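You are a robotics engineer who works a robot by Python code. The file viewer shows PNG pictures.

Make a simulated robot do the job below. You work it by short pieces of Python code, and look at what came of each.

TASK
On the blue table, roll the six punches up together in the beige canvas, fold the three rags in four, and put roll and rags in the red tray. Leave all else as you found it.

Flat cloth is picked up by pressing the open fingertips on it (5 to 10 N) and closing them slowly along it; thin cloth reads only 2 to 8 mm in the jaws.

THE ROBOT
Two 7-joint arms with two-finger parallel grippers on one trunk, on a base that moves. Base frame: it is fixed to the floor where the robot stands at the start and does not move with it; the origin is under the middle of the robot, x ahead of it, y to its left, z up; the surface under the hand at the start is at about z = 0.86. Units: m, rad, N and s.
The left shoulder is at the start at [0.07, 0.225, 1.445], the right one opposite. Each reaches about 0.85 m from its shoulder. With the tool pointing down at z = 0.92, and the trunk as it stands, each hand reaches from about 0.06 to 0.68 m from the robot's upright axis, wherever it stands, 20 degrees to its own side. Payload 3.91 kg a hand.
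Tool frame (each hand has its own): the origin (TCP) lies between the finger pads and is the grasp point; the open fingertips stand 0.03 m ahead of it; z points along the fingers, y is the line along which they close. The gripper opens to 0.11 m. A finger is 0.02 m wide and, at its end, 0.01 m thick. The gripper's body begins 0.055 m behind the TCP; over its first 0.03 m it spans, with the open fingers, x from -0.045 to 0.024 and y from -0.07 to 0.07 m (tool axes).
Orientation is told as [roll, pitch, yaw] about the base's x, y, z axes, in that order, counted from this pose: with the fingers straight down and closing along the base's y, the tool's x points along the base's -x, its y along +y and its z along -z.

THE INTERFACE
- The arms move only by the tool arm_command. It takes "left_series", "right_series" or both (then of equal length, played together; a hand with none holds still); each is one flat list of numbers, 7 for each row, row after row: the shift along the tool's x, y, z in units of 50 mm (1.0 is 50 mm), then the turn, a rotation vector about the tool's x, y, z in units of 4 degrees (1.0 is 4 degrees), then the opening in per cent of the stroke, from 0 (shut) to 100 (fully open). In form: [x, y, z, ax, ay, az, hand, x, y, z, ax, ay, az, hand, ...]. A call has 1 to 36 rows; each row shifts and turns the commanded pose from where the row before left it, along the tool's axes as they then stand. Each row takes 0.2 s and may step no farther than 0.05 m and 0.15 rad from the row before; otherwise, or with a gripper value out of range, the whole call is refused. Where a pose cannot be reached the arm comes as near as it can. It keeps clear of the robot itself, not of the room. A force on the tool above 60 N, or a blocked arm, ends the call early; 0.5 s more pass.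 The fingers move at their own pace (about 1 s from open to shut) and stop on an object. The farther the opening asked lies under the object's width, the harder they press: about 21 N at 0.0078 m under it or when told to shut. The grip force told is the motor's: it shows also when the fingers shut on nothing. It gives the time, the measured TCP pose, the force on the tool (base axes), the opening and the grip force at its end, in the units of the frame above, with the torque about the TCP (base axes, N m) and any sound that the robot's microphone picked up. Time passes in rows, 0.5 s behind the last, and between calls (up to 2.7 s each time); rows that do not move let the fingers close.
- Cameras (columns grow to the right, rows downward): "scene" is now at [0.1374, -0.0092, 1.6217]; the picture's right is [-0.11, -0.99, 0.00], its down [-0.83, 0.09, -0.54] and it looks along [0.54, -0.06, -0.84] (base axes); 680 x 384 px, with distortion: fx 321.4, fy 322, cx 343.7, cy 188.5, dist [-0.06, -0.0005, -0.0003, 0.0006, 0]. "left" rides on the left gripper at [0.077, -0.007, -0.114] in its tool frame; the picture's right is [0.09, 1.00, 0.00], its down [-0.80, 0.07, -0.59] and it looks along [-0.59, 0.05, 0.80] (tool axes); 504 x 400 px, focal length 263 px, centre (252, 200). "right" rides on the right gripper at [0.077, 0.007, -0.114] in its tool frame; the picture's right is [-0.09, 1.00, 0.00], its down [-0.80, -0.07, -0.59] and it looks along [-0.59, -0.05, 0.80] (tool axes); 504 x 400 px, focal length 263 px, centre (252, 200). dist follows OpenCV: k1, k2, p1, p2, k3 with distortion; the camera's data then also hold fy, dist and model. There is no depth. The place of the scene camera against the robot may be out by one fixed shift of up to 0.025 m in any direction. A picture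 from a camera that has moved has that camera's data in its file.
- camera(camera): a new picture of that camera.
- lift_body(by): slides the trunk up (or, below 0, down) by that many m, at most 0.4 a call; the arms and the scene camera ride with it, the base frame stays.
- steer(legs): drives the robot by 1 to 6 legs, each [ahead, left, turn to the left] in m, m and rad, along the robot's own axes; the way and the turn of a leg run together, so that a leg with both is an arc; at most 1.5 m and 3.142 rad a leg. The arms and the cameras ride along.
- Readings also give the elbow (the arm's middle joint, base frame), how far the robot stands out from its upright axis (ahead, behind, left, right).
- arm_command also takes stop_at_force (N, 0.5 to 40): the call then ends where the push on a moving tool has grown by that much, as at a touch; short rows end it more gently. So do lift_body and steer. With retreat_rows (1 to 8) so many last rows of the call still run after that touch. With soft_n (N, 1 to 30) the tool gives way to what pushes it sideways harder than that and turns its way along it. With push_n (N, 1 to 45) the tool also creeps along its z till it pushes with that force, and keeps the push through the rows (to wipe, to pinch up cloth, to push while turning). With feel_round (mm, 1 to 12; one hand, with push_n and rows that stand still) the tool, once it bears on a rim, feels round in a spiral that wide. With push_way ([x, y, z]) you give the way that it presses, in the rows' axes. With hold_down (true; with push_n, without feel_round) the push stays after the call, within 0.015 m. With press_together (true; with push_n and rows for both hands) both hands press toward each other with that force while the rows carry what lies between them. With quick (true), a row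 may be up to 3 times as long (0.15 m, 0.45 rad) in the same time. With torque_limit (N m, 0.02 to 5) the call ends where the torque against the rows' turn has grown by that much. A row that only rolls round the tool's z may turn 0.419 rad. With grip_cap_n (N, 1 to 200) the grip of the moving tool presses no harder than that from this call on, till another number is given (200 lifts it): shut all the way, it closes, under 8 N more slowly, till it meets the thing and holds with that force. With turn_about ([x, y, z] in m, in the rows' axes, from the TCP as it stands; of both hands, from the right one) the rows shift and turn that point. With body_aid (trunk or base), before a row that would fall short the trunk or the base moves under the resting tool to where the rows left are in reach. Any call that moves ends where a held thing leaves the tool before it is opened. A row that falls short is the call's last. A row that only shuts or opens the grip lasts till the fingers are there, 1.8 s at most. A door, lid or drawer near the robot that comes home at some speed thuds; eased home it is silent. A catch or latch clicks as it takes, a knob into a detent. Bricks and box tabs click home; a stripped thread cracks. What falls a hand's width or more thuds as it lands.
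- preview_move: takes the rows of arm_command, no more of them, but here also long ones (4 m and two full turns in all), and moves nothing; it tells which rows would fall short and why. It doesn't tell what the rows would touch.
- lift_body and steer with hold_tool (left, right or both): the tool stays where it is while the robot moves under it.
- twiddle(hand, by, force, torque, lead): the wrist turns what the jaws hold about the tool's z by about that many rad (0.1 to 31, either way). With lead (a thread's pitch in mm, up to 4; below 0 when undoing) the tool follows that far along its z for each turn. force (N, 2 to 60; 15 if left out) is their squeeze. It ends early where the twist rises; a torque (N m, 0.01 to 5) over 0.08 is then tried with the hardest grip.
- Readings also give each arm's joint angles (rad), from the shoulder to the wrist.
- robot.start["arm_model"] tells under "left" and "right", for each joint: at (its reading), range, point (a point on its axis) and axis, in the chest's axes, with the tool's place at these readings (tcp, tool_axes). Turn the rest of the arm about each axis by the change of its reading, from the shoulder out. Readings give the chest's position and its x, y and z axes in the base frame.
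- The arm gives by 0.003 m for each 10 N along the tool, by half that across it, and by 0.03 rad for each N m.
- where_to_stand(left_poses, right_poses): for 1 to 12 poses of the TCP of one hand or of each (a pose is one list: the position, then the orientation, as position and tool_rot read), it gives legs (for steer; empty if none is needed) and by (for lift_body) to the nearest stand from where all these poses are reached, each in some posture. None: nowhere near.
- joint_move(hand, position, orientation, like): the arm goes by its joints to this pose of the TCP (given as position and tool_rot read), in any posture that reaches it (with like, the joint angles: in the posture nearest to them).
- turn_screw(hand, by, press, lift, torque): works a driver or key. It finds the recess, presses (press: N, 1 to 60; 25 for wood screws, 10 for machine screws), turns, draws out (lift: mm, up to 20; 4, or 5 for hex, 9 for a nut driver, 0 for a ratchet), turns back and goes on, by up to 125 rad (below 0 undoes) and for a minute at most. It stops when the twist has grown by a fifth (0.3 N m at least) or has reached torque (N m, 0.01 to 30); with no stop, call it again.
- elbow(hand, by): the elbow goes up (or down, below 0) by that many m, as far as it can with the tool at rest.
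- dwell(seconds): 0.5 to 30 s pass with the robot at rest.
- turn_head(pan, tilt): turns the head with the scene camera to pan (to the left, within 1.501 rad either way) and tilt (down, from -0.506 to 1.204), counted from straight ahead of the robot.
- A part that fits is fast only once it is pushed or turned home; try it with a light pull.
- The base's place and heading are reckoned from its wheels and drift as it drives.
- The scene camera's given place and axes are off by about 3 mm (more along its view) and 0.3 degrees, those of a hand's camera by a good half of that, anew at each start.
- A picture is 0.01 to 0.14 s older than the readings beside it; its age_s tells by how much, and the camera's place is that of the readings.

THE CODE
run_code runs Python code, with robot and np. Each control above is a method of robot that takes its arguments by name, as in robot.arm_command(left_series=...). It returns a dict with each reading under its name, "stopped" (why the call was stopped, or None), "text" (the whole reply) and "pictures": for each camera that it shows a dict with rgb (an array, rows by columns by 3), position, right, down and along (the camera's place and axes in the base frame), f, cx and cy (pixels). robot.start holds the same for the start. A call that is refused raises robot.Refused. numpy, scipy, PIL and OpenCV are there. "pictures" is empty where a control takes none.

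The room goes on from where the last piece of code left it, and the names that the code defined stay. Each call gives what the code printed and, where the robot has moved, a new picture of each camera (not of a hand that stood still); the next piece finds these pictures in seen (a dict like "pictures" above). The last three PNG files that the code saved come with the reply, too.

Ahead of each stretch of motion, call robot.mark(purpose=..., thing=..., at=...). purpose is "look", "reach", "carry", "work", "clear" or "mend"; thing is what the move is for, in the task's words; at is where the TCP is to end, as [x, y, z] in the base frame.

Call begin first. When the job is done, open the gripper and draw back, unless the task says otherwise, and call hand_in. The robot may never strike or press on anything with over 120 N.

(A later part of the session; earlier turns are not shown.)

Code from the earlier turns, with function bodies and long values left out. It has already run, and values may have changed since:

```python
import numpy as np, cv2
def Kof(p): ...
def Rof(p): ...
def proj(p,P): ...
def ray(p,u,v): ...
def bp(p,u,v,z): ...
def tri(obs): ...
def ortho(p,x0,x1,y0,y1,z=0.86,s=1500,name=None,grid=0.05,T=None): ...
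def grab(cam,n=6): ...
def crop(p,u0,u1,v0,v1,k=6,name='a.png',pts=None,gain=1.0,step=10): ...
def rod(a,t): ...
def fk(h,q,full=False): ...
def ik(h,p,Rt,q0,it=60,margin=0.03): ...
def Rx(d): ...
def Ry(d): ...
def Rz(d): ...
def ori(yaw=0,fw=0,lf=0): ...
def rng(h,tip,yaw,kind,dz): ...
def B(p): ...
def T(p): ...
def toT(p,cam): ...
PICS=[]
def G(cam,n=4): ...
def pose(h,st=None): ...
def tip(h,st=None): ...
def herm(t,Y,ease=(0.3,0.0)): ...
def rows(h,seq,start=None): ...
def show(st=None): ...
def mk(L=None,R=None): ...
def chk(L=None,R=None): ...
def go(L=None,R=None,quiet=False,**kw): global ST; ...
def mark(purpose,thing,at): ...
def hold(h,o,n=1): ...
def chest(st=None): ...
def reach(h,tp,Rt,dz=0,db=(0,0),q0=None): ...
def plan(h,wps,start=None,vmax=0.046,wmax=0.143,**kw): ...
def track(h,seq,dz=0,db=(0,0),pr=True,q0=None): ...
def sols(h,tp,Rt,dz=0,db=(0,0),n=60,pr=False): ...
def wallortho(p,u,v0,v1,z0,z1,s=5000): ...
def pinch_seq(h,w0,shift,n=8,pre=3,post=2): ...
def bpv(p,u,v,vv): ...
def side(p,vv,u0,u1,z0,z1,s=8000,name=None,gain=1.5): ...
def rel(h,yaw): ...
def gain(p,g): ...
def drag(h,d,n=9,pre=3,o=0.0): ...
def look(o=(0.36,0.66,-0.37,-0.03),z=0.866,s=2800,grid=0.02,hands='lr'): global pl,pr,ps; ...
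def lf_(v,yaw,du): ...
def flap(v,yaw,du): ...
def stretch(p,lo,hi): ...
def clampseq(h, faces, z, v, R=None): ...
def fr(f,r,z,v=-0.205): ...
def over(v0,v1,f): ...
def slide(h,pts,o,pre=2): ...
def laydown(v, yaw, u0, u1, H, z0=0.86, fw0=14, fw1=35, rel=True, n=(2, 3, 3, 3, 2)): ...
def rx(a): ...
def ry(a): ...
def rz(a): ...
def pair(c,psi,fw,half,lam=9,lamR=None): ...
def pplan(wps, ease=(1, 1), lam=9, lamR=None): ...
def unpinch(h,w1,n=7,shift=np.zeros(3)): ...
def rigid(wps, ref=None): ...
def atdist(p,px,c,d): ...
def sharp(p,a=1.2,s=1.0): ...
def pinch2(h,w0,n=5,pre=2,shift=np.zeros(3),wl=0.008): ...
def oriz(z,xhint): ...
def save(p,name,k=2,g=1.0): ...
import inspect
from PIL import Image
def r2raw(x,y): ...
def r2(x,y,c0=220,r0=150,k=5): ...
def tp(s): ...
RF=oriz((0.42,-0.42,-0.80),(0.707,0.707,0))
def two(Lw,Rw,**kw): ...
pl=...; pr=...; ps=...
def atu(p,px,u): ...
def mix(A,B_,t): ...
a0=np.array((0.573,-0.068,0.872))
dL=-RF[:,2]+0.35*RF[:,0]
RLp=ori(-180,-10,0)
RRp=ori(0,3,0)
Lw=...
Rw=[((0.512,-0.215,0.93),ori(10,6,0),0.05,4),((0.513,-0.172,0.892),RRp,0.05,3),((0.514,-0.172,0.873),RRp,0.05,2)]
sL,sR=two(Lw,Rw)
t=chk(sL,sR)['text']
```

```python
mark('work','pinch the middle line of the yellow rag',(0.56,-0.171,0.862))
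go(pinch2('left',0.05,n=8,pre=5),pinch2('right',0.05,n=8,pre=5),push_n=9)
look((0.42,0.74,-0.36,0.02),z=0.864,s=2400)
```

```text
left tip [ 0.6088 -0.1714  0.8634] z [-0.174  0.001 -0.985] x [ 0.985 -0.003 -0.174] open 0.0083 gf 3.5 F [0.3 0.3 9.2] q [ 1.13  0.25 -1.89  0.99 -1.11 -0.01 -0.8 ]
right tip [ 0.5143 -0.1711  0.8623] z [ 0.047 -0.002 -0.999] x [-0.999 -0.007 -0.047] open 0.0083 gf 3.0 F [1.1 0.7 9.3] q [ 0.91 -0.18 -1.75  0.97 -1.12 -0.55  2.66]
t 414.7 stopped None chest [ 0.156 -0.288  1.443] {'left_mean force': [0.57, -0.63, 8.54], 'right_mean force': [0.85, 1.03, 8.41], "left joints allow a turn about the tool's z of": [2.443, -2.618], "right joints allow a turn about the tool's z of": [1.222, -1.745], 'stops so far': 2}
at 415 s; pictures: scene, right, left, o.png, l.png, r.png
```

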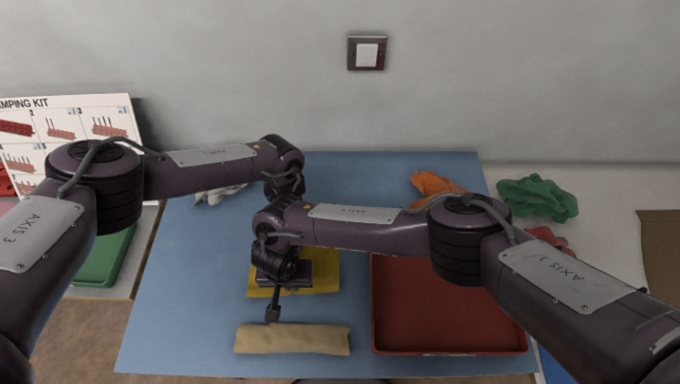

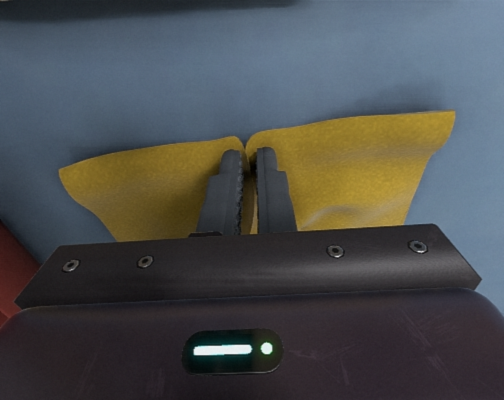

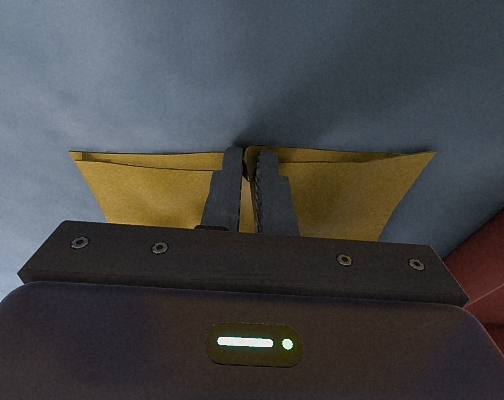

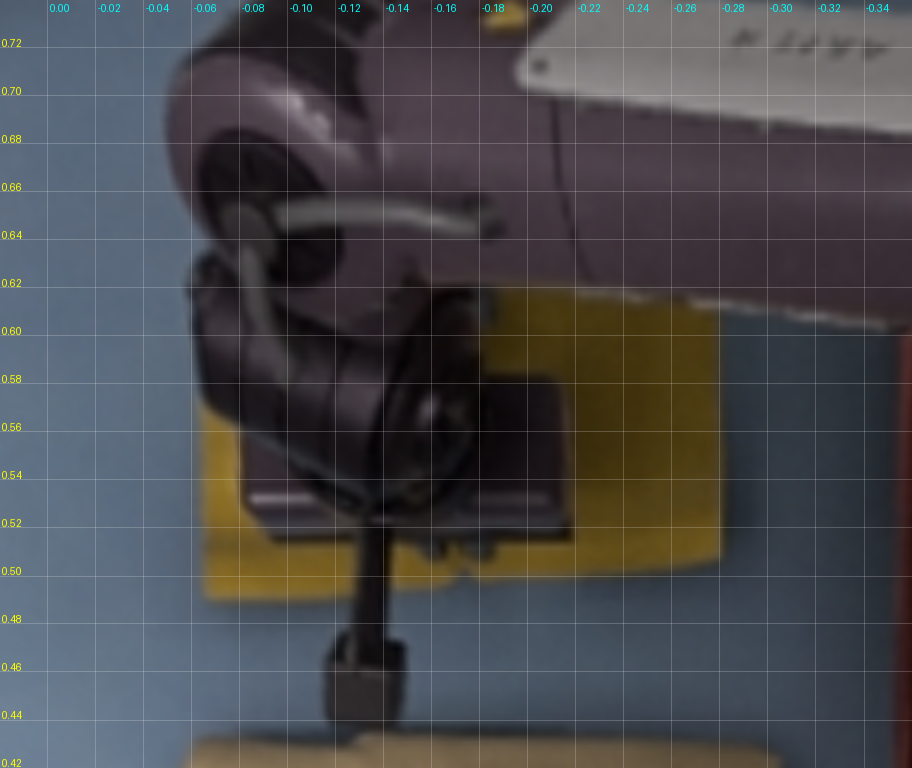

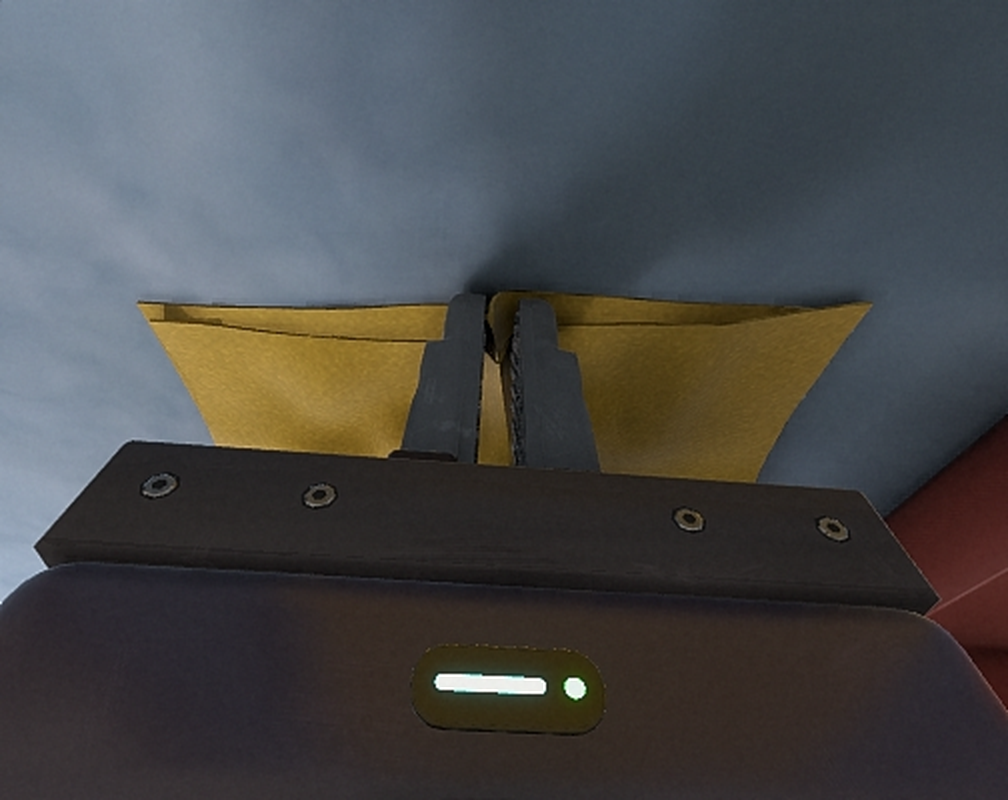

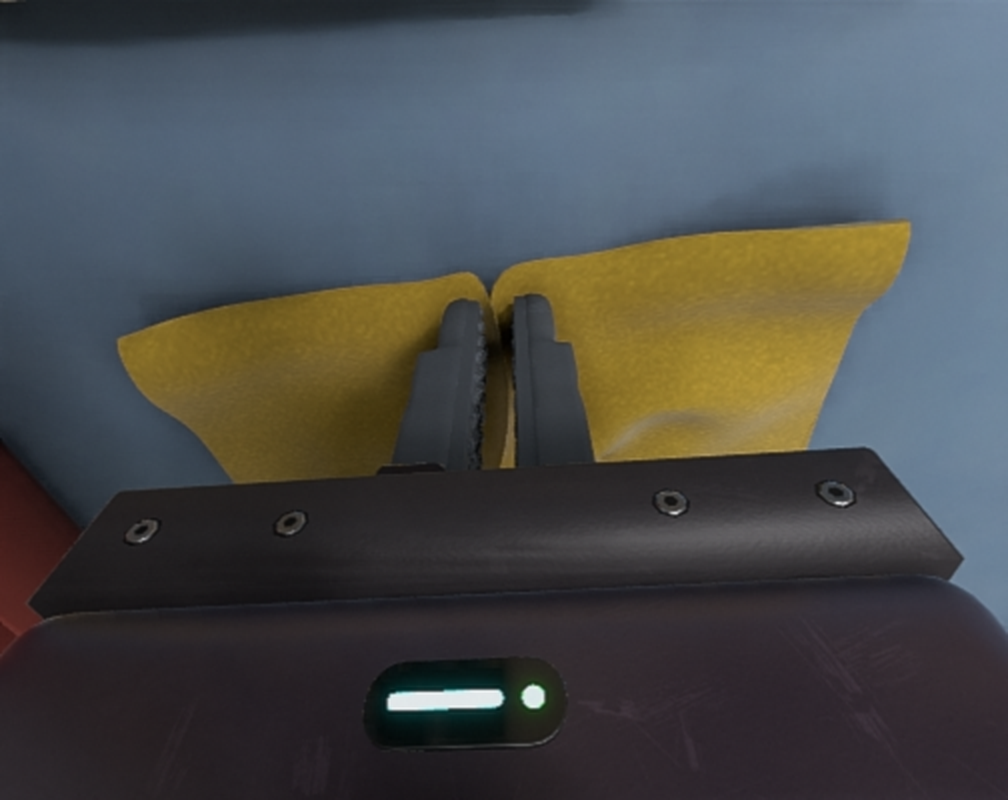

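```python
REF=(tip('left'),pose('left')[1],tip('right'),pose('right')[1]); c0=(REF[0]+REF[2])/2; print(c0)
W1=[(c0+(0,0,0.03),0,0,0,0.0,3,0,3),(c0+(0.01,-0.005,0.125),12,0,0,0.0,5,0,9)]
W2=[((0.66,-0.21,0.99),55,10,0,0.0,7,0,9),((0.795,-0.24,0.98),90,22,0,0.0,7,0,8)]
W3=[((0.775,-0.24,0.955),90,23,0,0.0,3,0,8),((0.735,-0.24,0.925),90,26,0,0.0,3,0,8),((0.70,-0.24,0.892),90,30,0,0.0,3,0,8),((0.68,-0.24,0.876),90,32,0,0.0,3,0,8)]
Lw,Rw=rigid(W1+W2+W3,REF)
sL,sR=two(Lw,Rw); a=track('left',sL); b=track('right',sR); print(len(sL)); print(a[:,7].round(0)); print(b[:,7].round(0))
t=chk(sL,sR)['text']; print(t[-600:])
```

```text
[ 0.56150583 -0.17126895  0.8628457 ]
left min J6 -0.61 max err 0.3 last [ 0.86  0.61 -1.71  1.44 -0.25 -0.61  0.29  0.15]
right min J6 -0.66 max err 0.3 last [ 1.18  0.22 -2.18  1.3  -0.32 -0.59  0.88  0.11]
34
[0. 0. 0. 0. 0. 0. 0. 0. 0. 0. 0. 0. 0. 0. 0. 0. 0. 0. 0. 0. 0. 0. 0. 0. 0. 0. 0. 0. 0. 0. 0. 0. 0. 0.]
[0. 0. 0. 0. 0. 0. 0. 0. 0. 0. 0. 0. 0. 0. 0. 0. 0. 0. 0. 0. 0. 0. 0. 0. 0. 0. 0. 0. 0. 0. 0. 0. 0. 0.]
left 34 rows; max step 0.025 m 0.127 rad
right 34 rows; max step 0.031 m 0.125 rad
every row is in reach
every row is in reach
at 415 s; pictures: scene
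```

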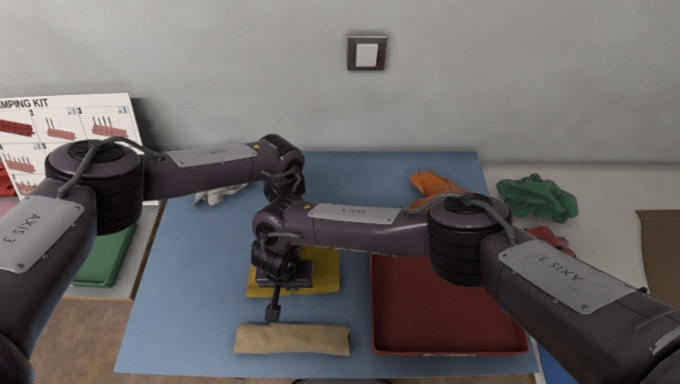

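```python
Lw,Rw=rigid(W1+W2,REF); sL,sR=two(Lw,Rw)
mark('work','fold the yellow rag a second time',(0.795,-0.24,0.98))
go(sL,sR)
look((0.60,0.93,-0.42,-0.04),z=0.864,s=2400)
c=proj(ps,np.array((0.795,-0.24,0.93))).astype(int); crop(ps,c[0]-50,c[0]+50,c[1]-40,c[1]+40,k=9,name='o.png',gain=1.6)
```

```text
left tip [ 0.7935 -0.1907  0.9774] z [ 0.373 -0.172 -0.912] x [ 0.067  0.985 -0.158] open 0.0039 gf 19.3 F [ 0.3 -1.7 -2.2] q [ 1.16  0.45 -1.56  1.16 -0.83 -0.34  0.49]
right tip [ 0.7943 -0.2889  0.9769] z [ 0.372  0.18  -0.91 ] x [ 0.067 -0.984 -0.167] open 0.0023 gf 16.0 F [1.6 0.1 0.8] q [ 1.38  0.15 -1.99  1.03 -0.71 -0.15  0.89]
t 419.7 stopped None chest [ 0.16  -0.287  1.444] {"left joints allow a turn about the tool's z of": [4.189, -4.363], "right joints allow a turn about the tool's z of": [4.189, -4.363], 'stops so far': 2}
at 420 s; pictures: scene, right, left, l.png, r.png, o.png
```

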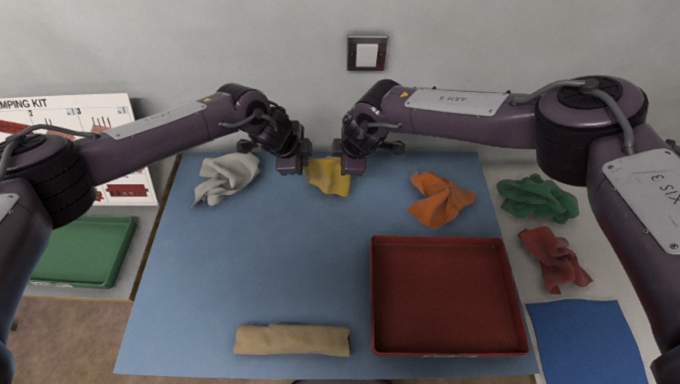

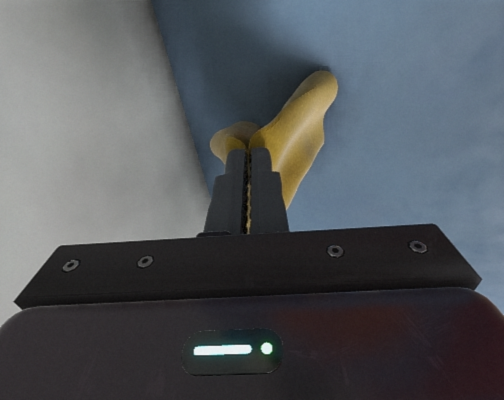

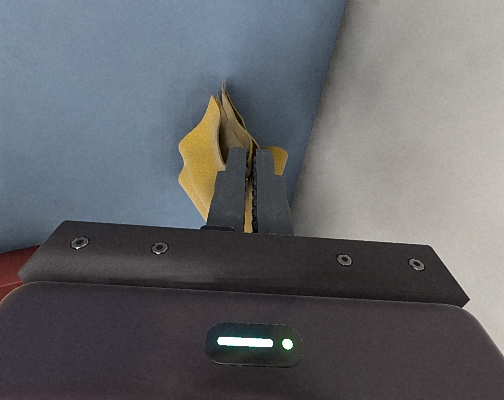

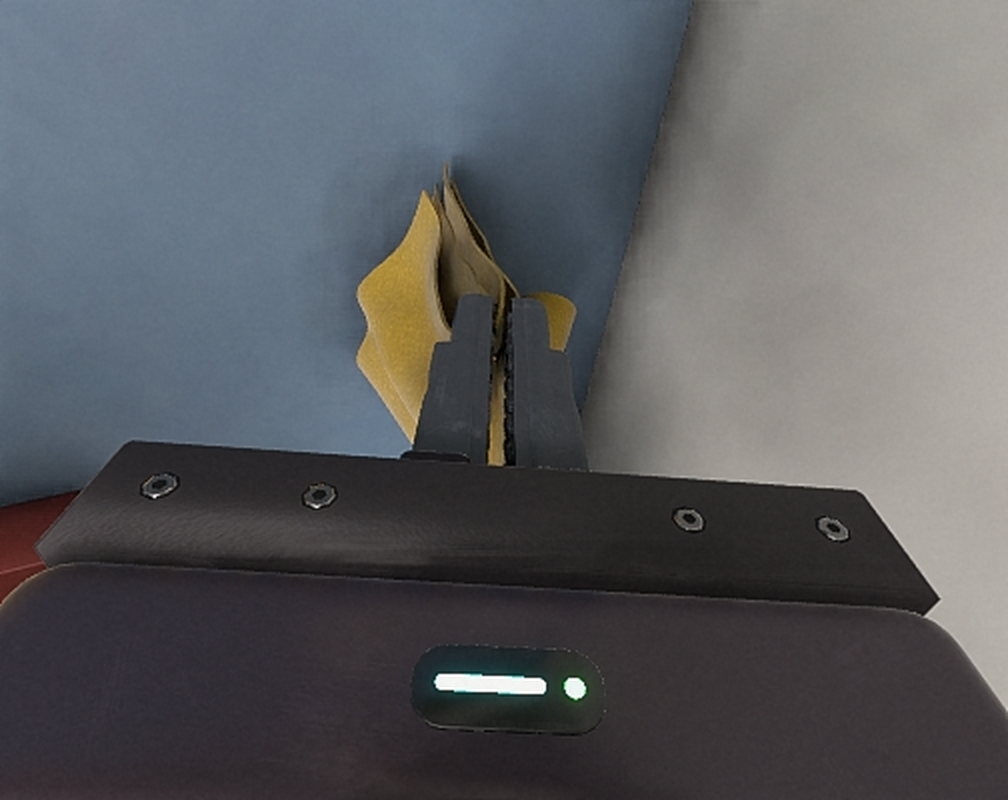

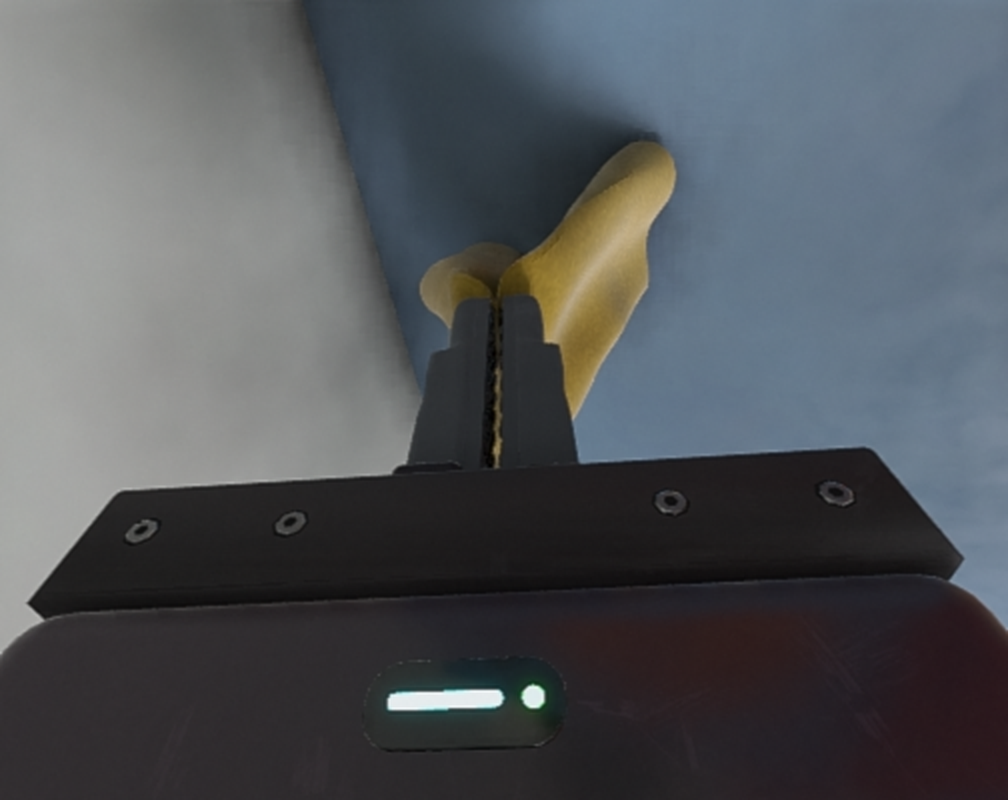

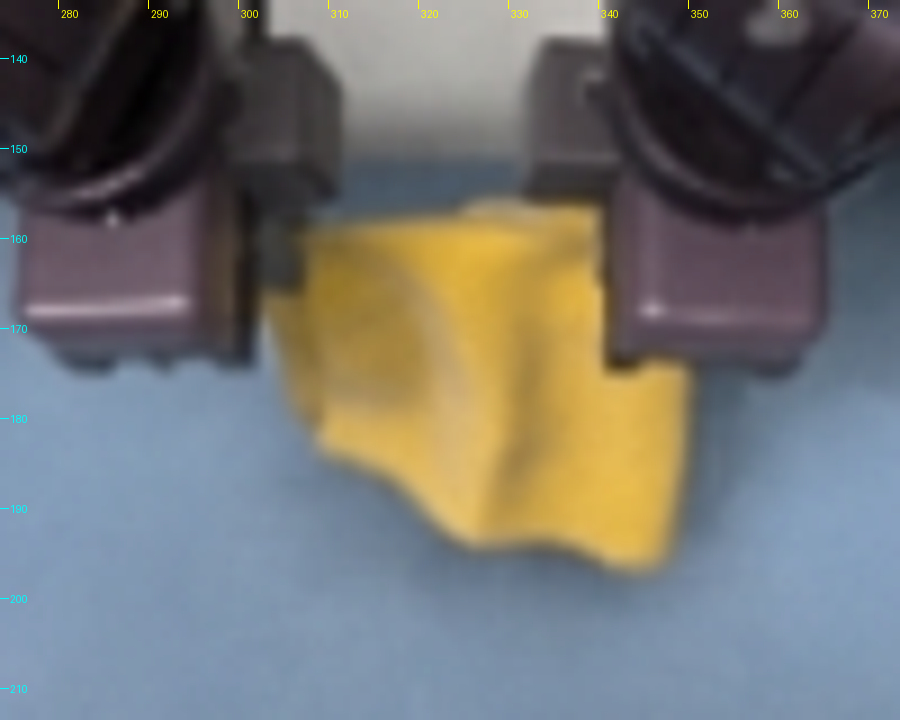

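```python
for obs in [[(ps,346,196.5),(pr,331,73)],[(ps,326,193.5),(pr,323,143)],[(ps,326,193.5),(pl,179,146)],[(ps,309,183),(pl,213,96)],[(ps,346,196),(pl,179,181)],[(pr,212,143),(pl,287,152)]]:
    P,res=tri(obs); print(P.round(3),np.round(res,1).tolist())
```

```text
[ 0.768 -0.298  0.862] [[0.0, -0.0], [0.0, -0.0]]
[ 0.765 -0.244  0.883] [[-0.0, -0.1], [0.2, -0.1]]
[ 0.764 -0.242  0.88 ] [[-0.4, 0.8], [2.2, 1.4]]
[ 0.797 -0.195  0.883] [[-0.3, 0.5], [1.7, 1.2]]
[ 0.761 -0.296  0.87 ] [[-0.6, 1.2], [3.1, 1.7]]
[ 0.865 -0.246  0.91 ] [[1.8, -0.3], [1.7, 0.3]]
at 420 s; pictures: none, as the robot has not moved
```

```python
W3=[((0.772,-0.24,0.968),90,26,0,0.0,3,0,8),((0.742,-0.24,0.948),90,30,0,0.0,3,0,8),((0.712,-0.24,0.918),90,33,0,0.0,3,0,8),((0.688,-0.24,0.89),90,35,0,0.0,3,0,8),((0.675,-0.24,0.877),90,35,0,0.0,2,0,8)]
Lw,Rw=rigid(W3,REF); sL,sR=two(Lw,Rw); t=chk(sL,sR)['text']; print(t[-50:])
if 'short' not in t:
    mark('work','lay the folded yellow rag down',(0.675,-0.24,0.877))
    go(sL,sR)
    look((0.60,0.93,-0.42,-0.04),z=0.864,s=2400)
```

```text
left 14 rows; max step 0.015 m 0.024 rad
right 14 rows; max step 0.015 m 0.024 rad
every row is in reach
every row is in reach
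left tip [ 0.6752 -0.1925  0.878 ] z [ 0.56  -0.176 -0.809] x [ 0.107  0.984 -0.141] open 0.0039 gf 19.0 F [-0.6 -1.8 -0.5] q [ 0.91  0.62 -1.83  1.49 -0.13 -0.64  0.31]
right tip [ 0.6752 -0.2892  0.8765] z [ 0.562  0.184 -0.806] x [ 0.114 -0.983 -0.144] open 0.0022 gf 15.9 F [ 2.2 -0.6  1.4] q [ 1.16  0.25 -2.18  1.36 -0.25 -0.68  0.82]
t 423.8 stopped None chest [ 0.158 -0.287  1.445] {"left joints allow a turn about the tool's z of": [4.014, -4.538], "right joints allow a turn about the tool's z of": [4.363, -4.189], 'stops so far': 2}
at 424 s; pictures: scene, right, left, o.png, l.png, r.png
```

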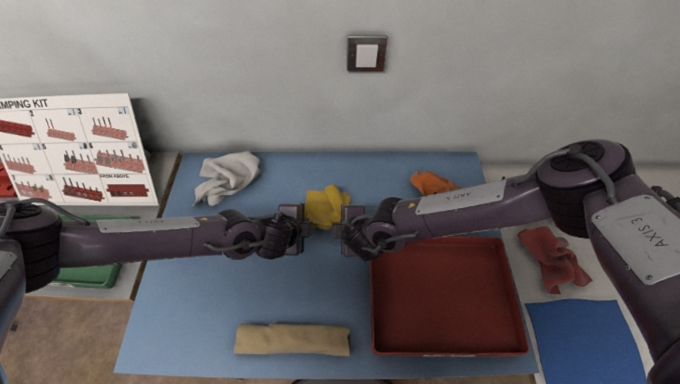

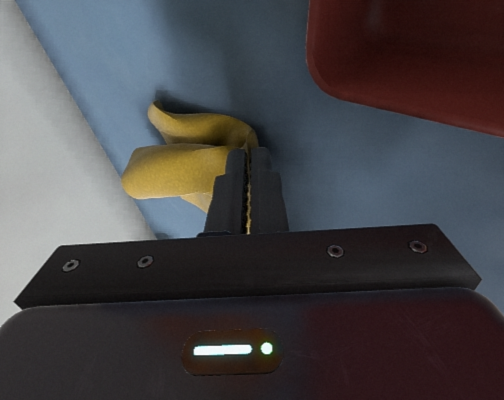

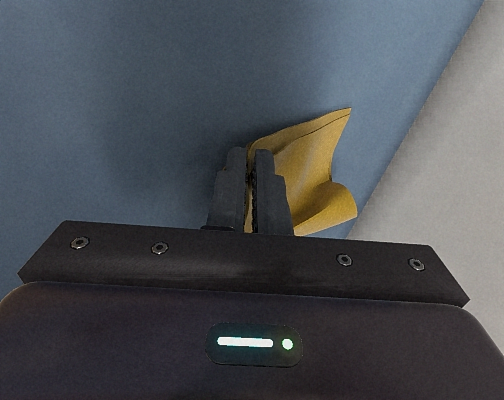

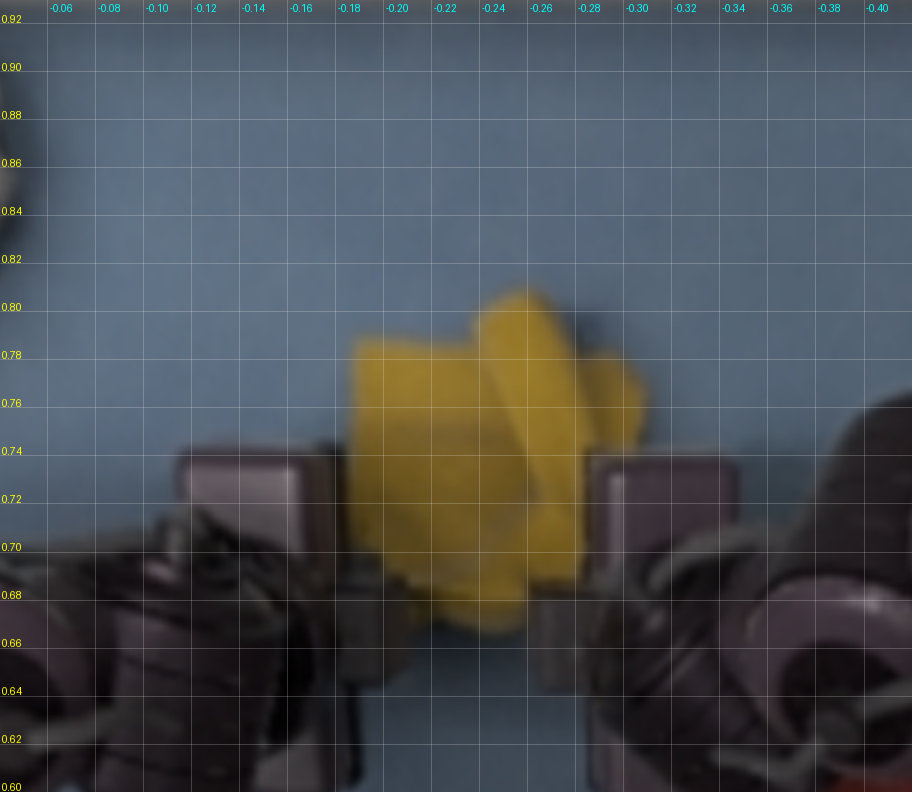

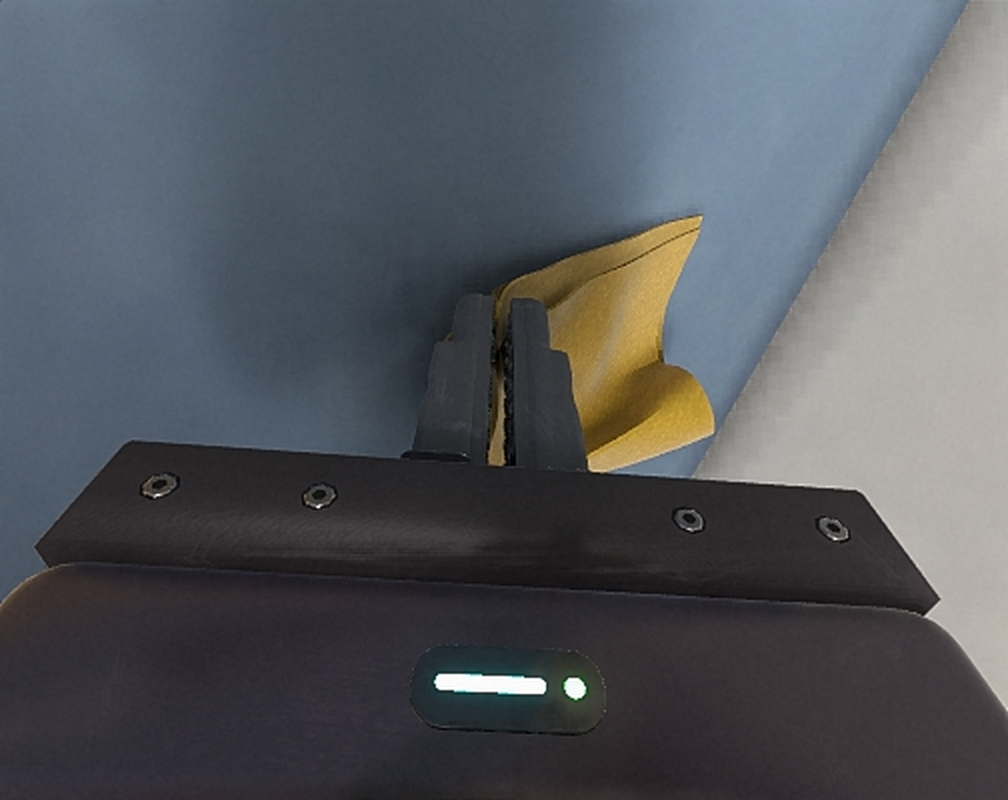

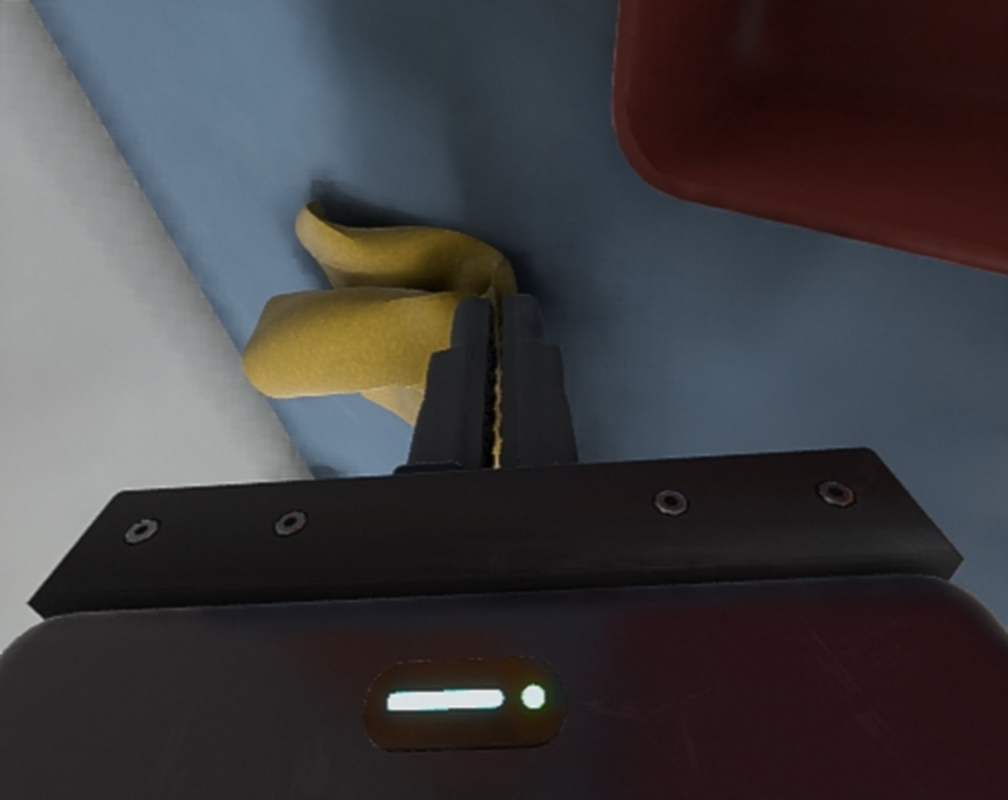

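```python
W4=[((0.673,-0.24,0.875),90,35,0,0.0,2,0,0),((0.672,-0.24,0.878),90,35,0,0.02,3,0,0),((0.652,-0.24,0.892),90,35,0.01,0.022,2,0,0),((0.62,-0.24,0.95),90,25,0.08,0.04,4,0,5)]
Lw,Rw=rigid(W4,REF); sL,sR=two(Lw,Rw); t=chk(sL,sR)['text']; print(t[-50:])
if 'short' not in t:
    mark('clear','folded yellow rag',(0.62,-0.24,0.95))
    go(sL,sR)
    look((0.60,0.93,-0.42,-0.04),z=0.864,s=2400)
```

```text
left 11 rows; max step 0.023 m 0.058 rad
right 11 rows; max step 0.023 m 0.086 rad
every row is in reach
every row is in reach
left tip [ 0.6196 -0.1524  0.9497] z [ 0.422 -0.176 -0.889] x [ 0.071  0.984 -0.161] open 0.0396 gf 0.1 F [ 0.1 -1.5 -2.1] q [ 1.    0.88 -1.71  1.85 -0.54 -0.65  0.53]
right tip [ 0.6194 -0.3273  0.9496] z [ 0.428  0.132 -0.894] x [ 0.061 -0.991 -0.117] open 0.0406 gf 0.1 F [ 1.  -0.2  0.6] q [ 1.24  0.49 -1.97  1.74 -0.69 -0.73  0.98]
t 426.7 stopped None chest [ 0.158 -0.287  1.445] {"left joints allow a turn about the tool's z of": [4.014, -4.538], "right joints allow a turn about the tool's z of": [4.712, -4.538], 'stops so far': 2}
at 427 s; pictures: scene, right, left, o.png, l.png, r.png
```

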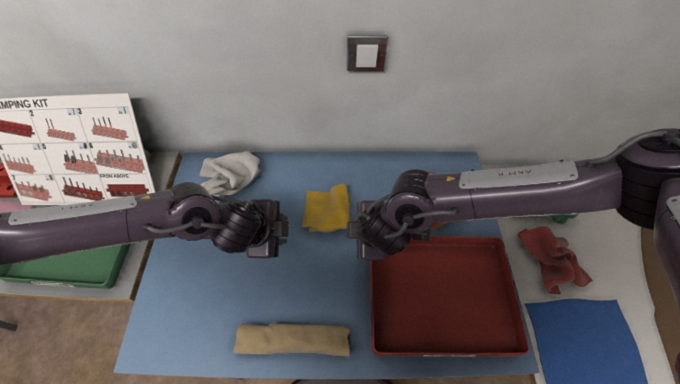

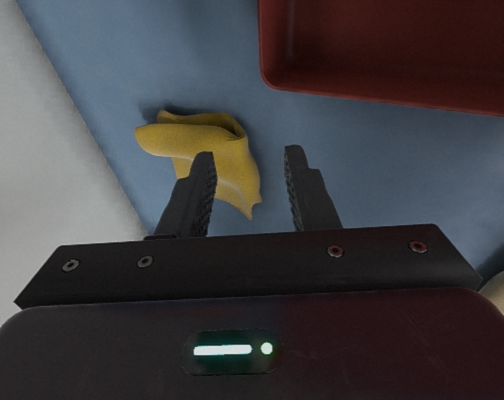

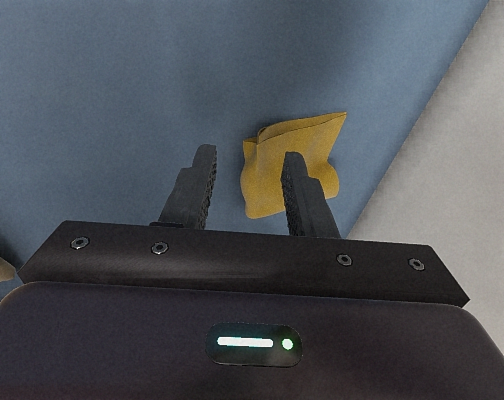

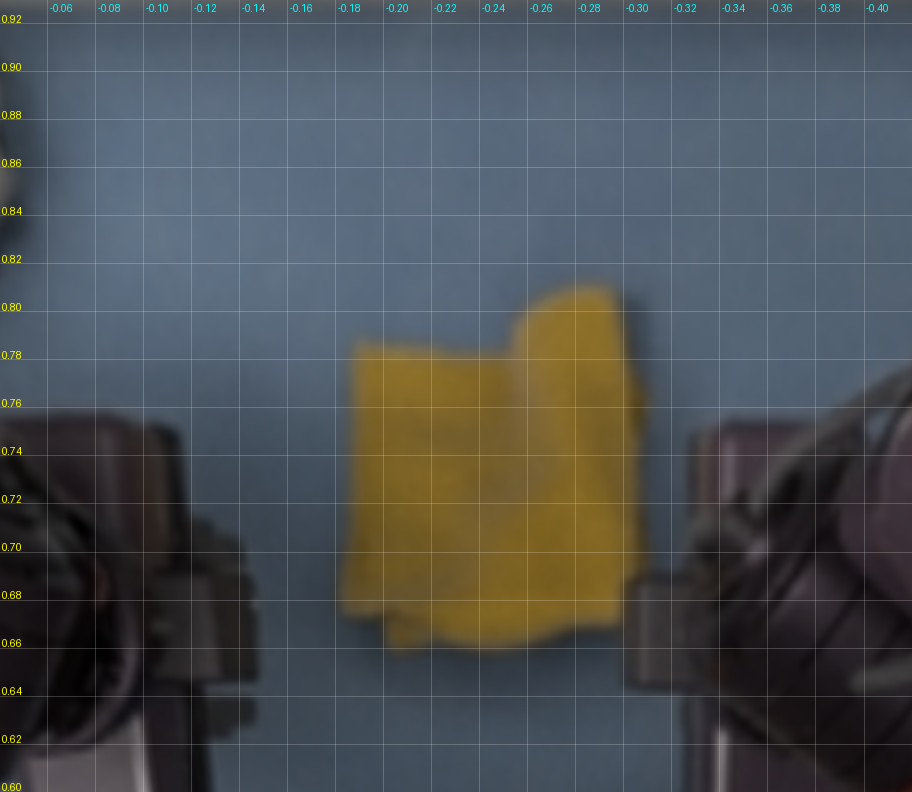

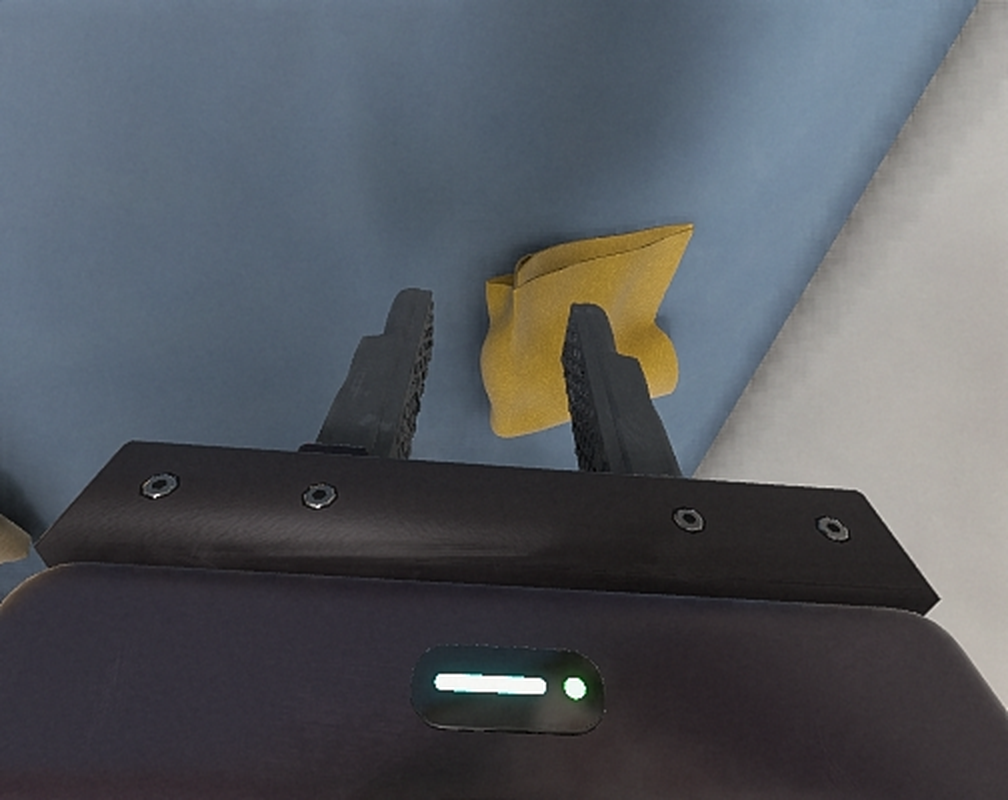

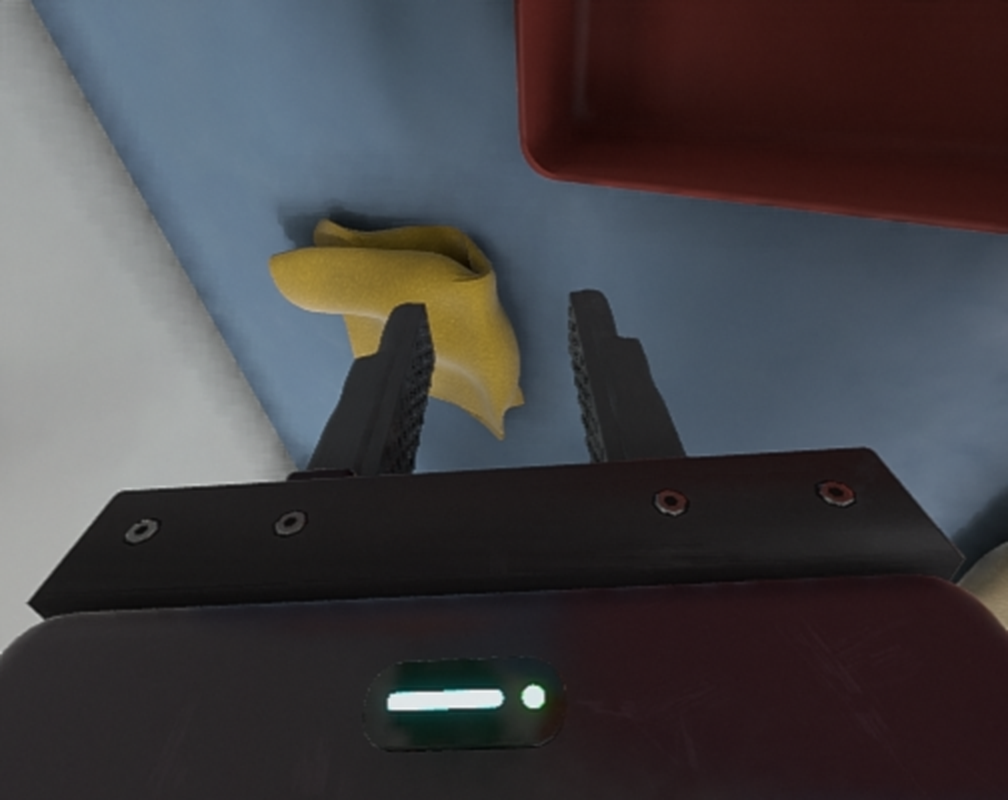

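```python
ps=G('scene',8)
im1=crop(ps,183,268,143,213,k=11,name='s.png',gain=1.25)
# earlier left pictures that show the white rag
cands=[]
W=np.array((0.80,0.05,0.88))
for i,p in enumerate(PICS):
    if p['cam']!='scene' and p['t']>300:
        q=proj(p,W); d=(W-p['position'])@p['along']
        if d>0 and 40<q[0]<460 and 30<q[1]<215: cands.append((i,p['cam'],round(p['t']),q.round().tolist(),round(d,2),p['position'].round(2).tolist()))
for c in cands: print(c)
```

```text
(206, 'right', 352, [206.0, 30.0], np.float64(0.48), [0.52, -0.44, 0.98])
(209, 'right', 352, [206.0, 30.0], np.float64(0.48), [0.52, -0.44, 0.98])
(211, 'right', 359, [206.0, 31.0], np.float64(0.48), [0.52, -0.44, 0.98])
(212, 'left', 359, [186.0, 177.0], np.float64(0.53), [0.6, -0.08, 1.38])
(214, 'left', 359, [186.0, 177.0], np.float64(0.53), [0.6, -0.08, 1.38])
(215, 'right', 359, [206.0, 30.0], np.float64(0.48), [0.52, -0.44, 0.98])
(217, 'right', 359, [206.0, 30.0], np.float64(0.48), [0.52, -0.44, 0.98])
(230, 'left', 380, [360.0, 111.0], np.float64(0.47), [0.5, -0.1, 1.29])
(231, 'right', 380, [193.0, 181.0], np.float64(0.64), [0.5, -0.4, 1.25])
at 427 s; pictures: s.png
```

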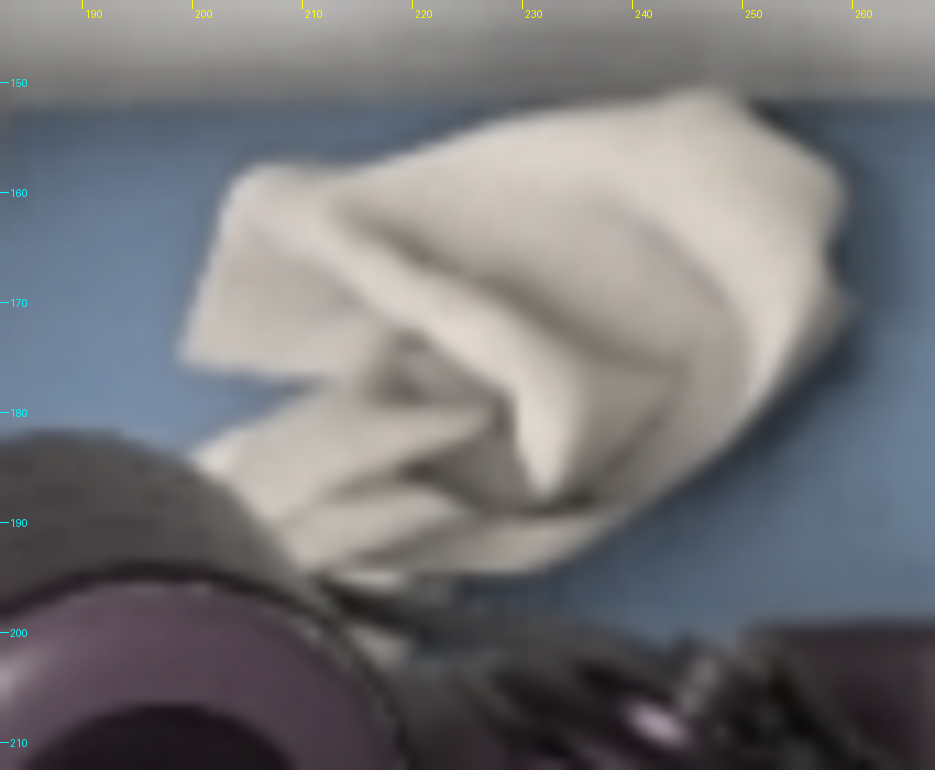

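```python
crop(PICS[230],300,425,55,175,k=8,name='a.png',gain=1.2)
crop(PICS[214],130,240,110,235,k=8,name='b.png',gain=1.2)
sc=[i for i,p in enumerate(PICS) if p['cam']=='scene' and 396<p['t']<399]; print(sc)
crop(PICS[sc[-1]],183,268,143,213,k=11,name='s.png',gain=1.25)
```

```text
[238]
at 427 s; pictures: a.png, b.png, s.png
```

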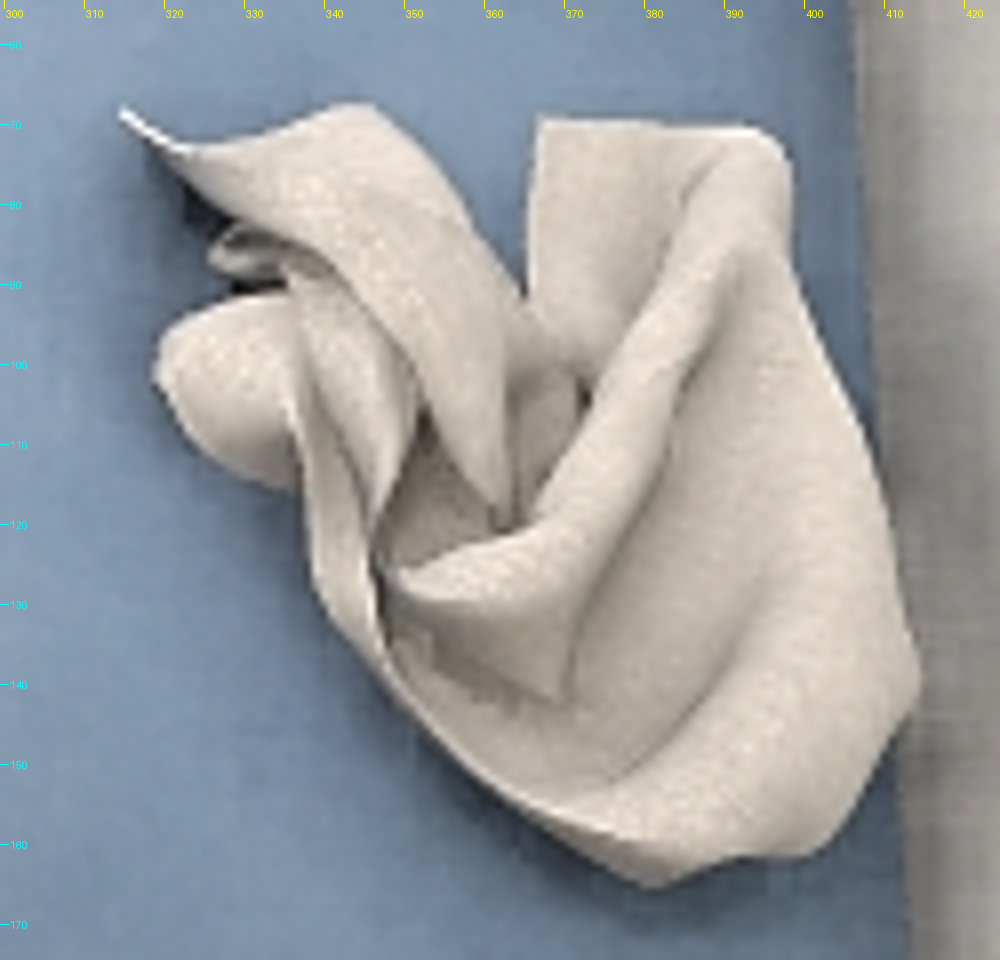

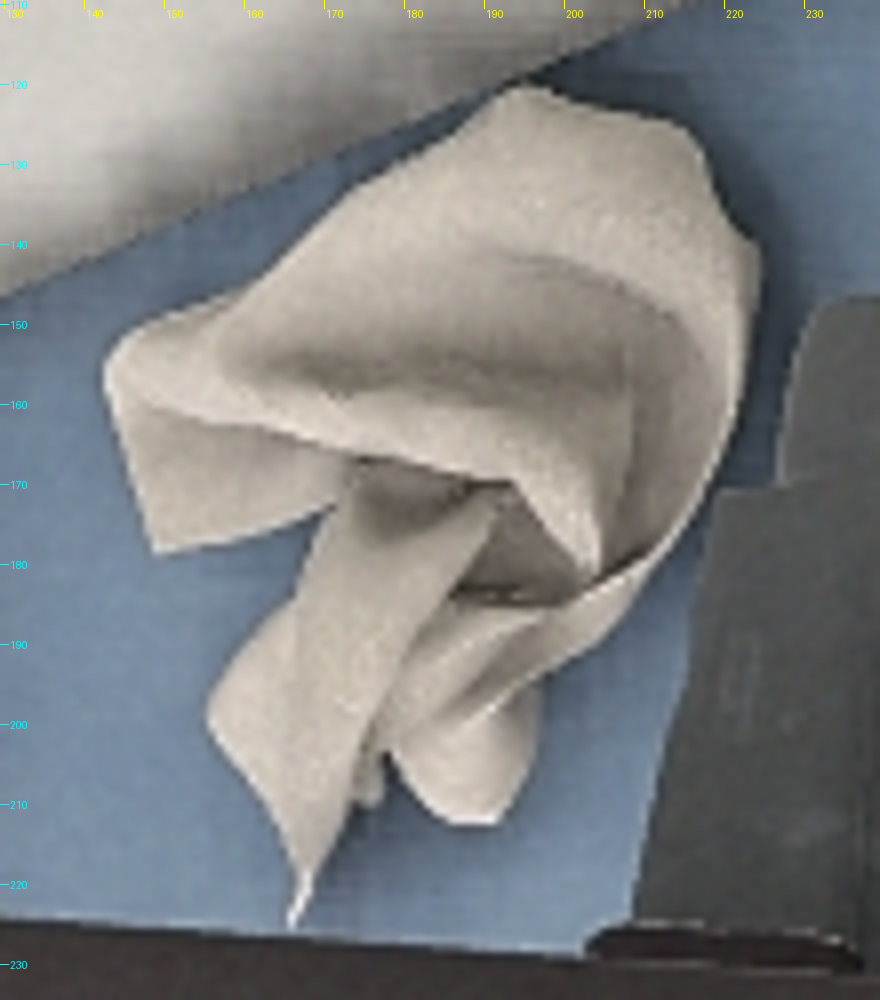

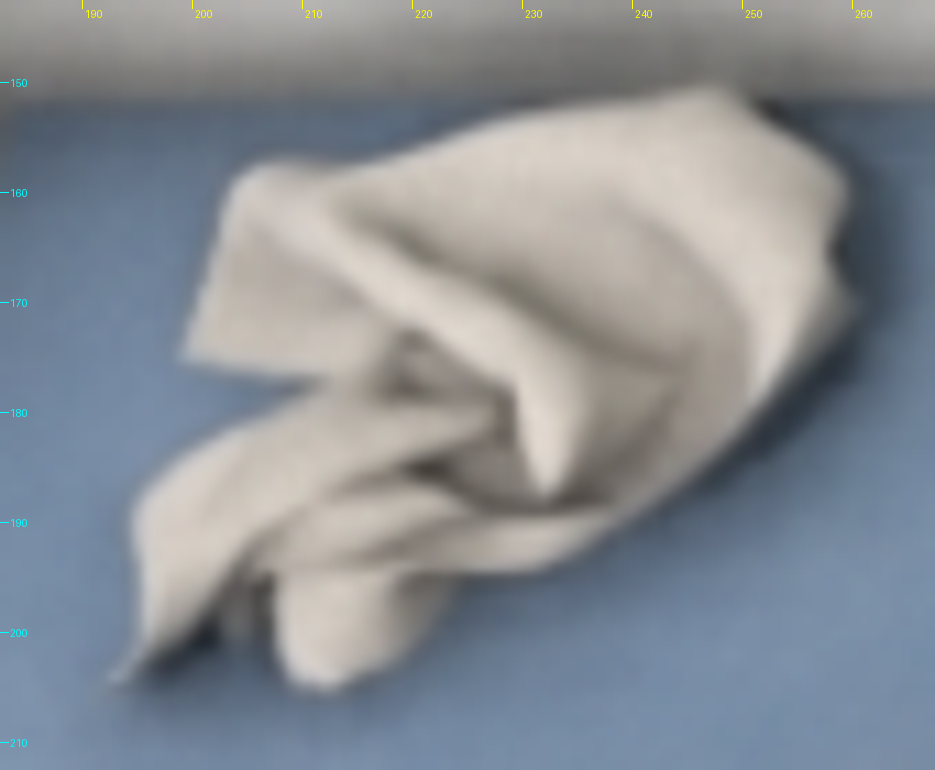

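```python
A,Bq,S=PICS[230],PICS[214],PICS[238]
for nm,a,b,s in [('spike',(314.5,68),(166,225),(192.5,205)),('neck',(323,73),(168,218),(196,201)),('hump',(343,68),(155.5,199),(195,189)),('flat',(367,69.5),(149,178.5),(199,175)),('loop',(326,87),(176,210),(204,202)),('lobe',(319,101),(189,212.5),(211,205)),('ridge',(338,86),(176,203),(205,193))]:
    P,res=tri([(A,*a),(Bq,*b),(S,*s)]); print(nm,P.round(3),np.round(res,1).tolist())
R_=PICS[217]; im=R_['rgb'][::-1,::-1][340:398,235:385].astype(float)*1.7
Image.fromarray(np.clip(im,0,255).astype(np.uint8)).resize((1200,464),Image.LANCZOS).save('a.png')
crop(PICS[231],135,225,135,210,k=11,name='b.png',gain=1.5)
```

```text
spike [0.72  0.117 0.884] [[2.7, 1.2], [0.4, 0.2], [-1.3, 1.4]]
neck [0.731 0.107 0.889] [[1.8, 0.9], [0.2, -0.0], [-0.9, 1.0]]
hump [0.786 0.132 0.863] [[1.7, 0.7], [-0.4, 0.3], [-0.2, 0.9]]
flat [0.835 0.132 0.865] [[1.3, 0.4], [-0.4, 0.1], [-0.1, 0.8]]
loop [0.749 0.098 0.86 ] [[0.0, 0.3], [-0.1, 0.0], [-0.1, 0.0]]
lobe [0.73  0.069 0.871] [[1.4, -0.6], [0.3, 0.0], [0.1, 0.8]]
ridge [0.749 0.08  0.902] [[1.5, 1.0], [-0.6, 0.5], [-0.2, 0.7]]
at 427 s; pictures: a.png, b.png
```

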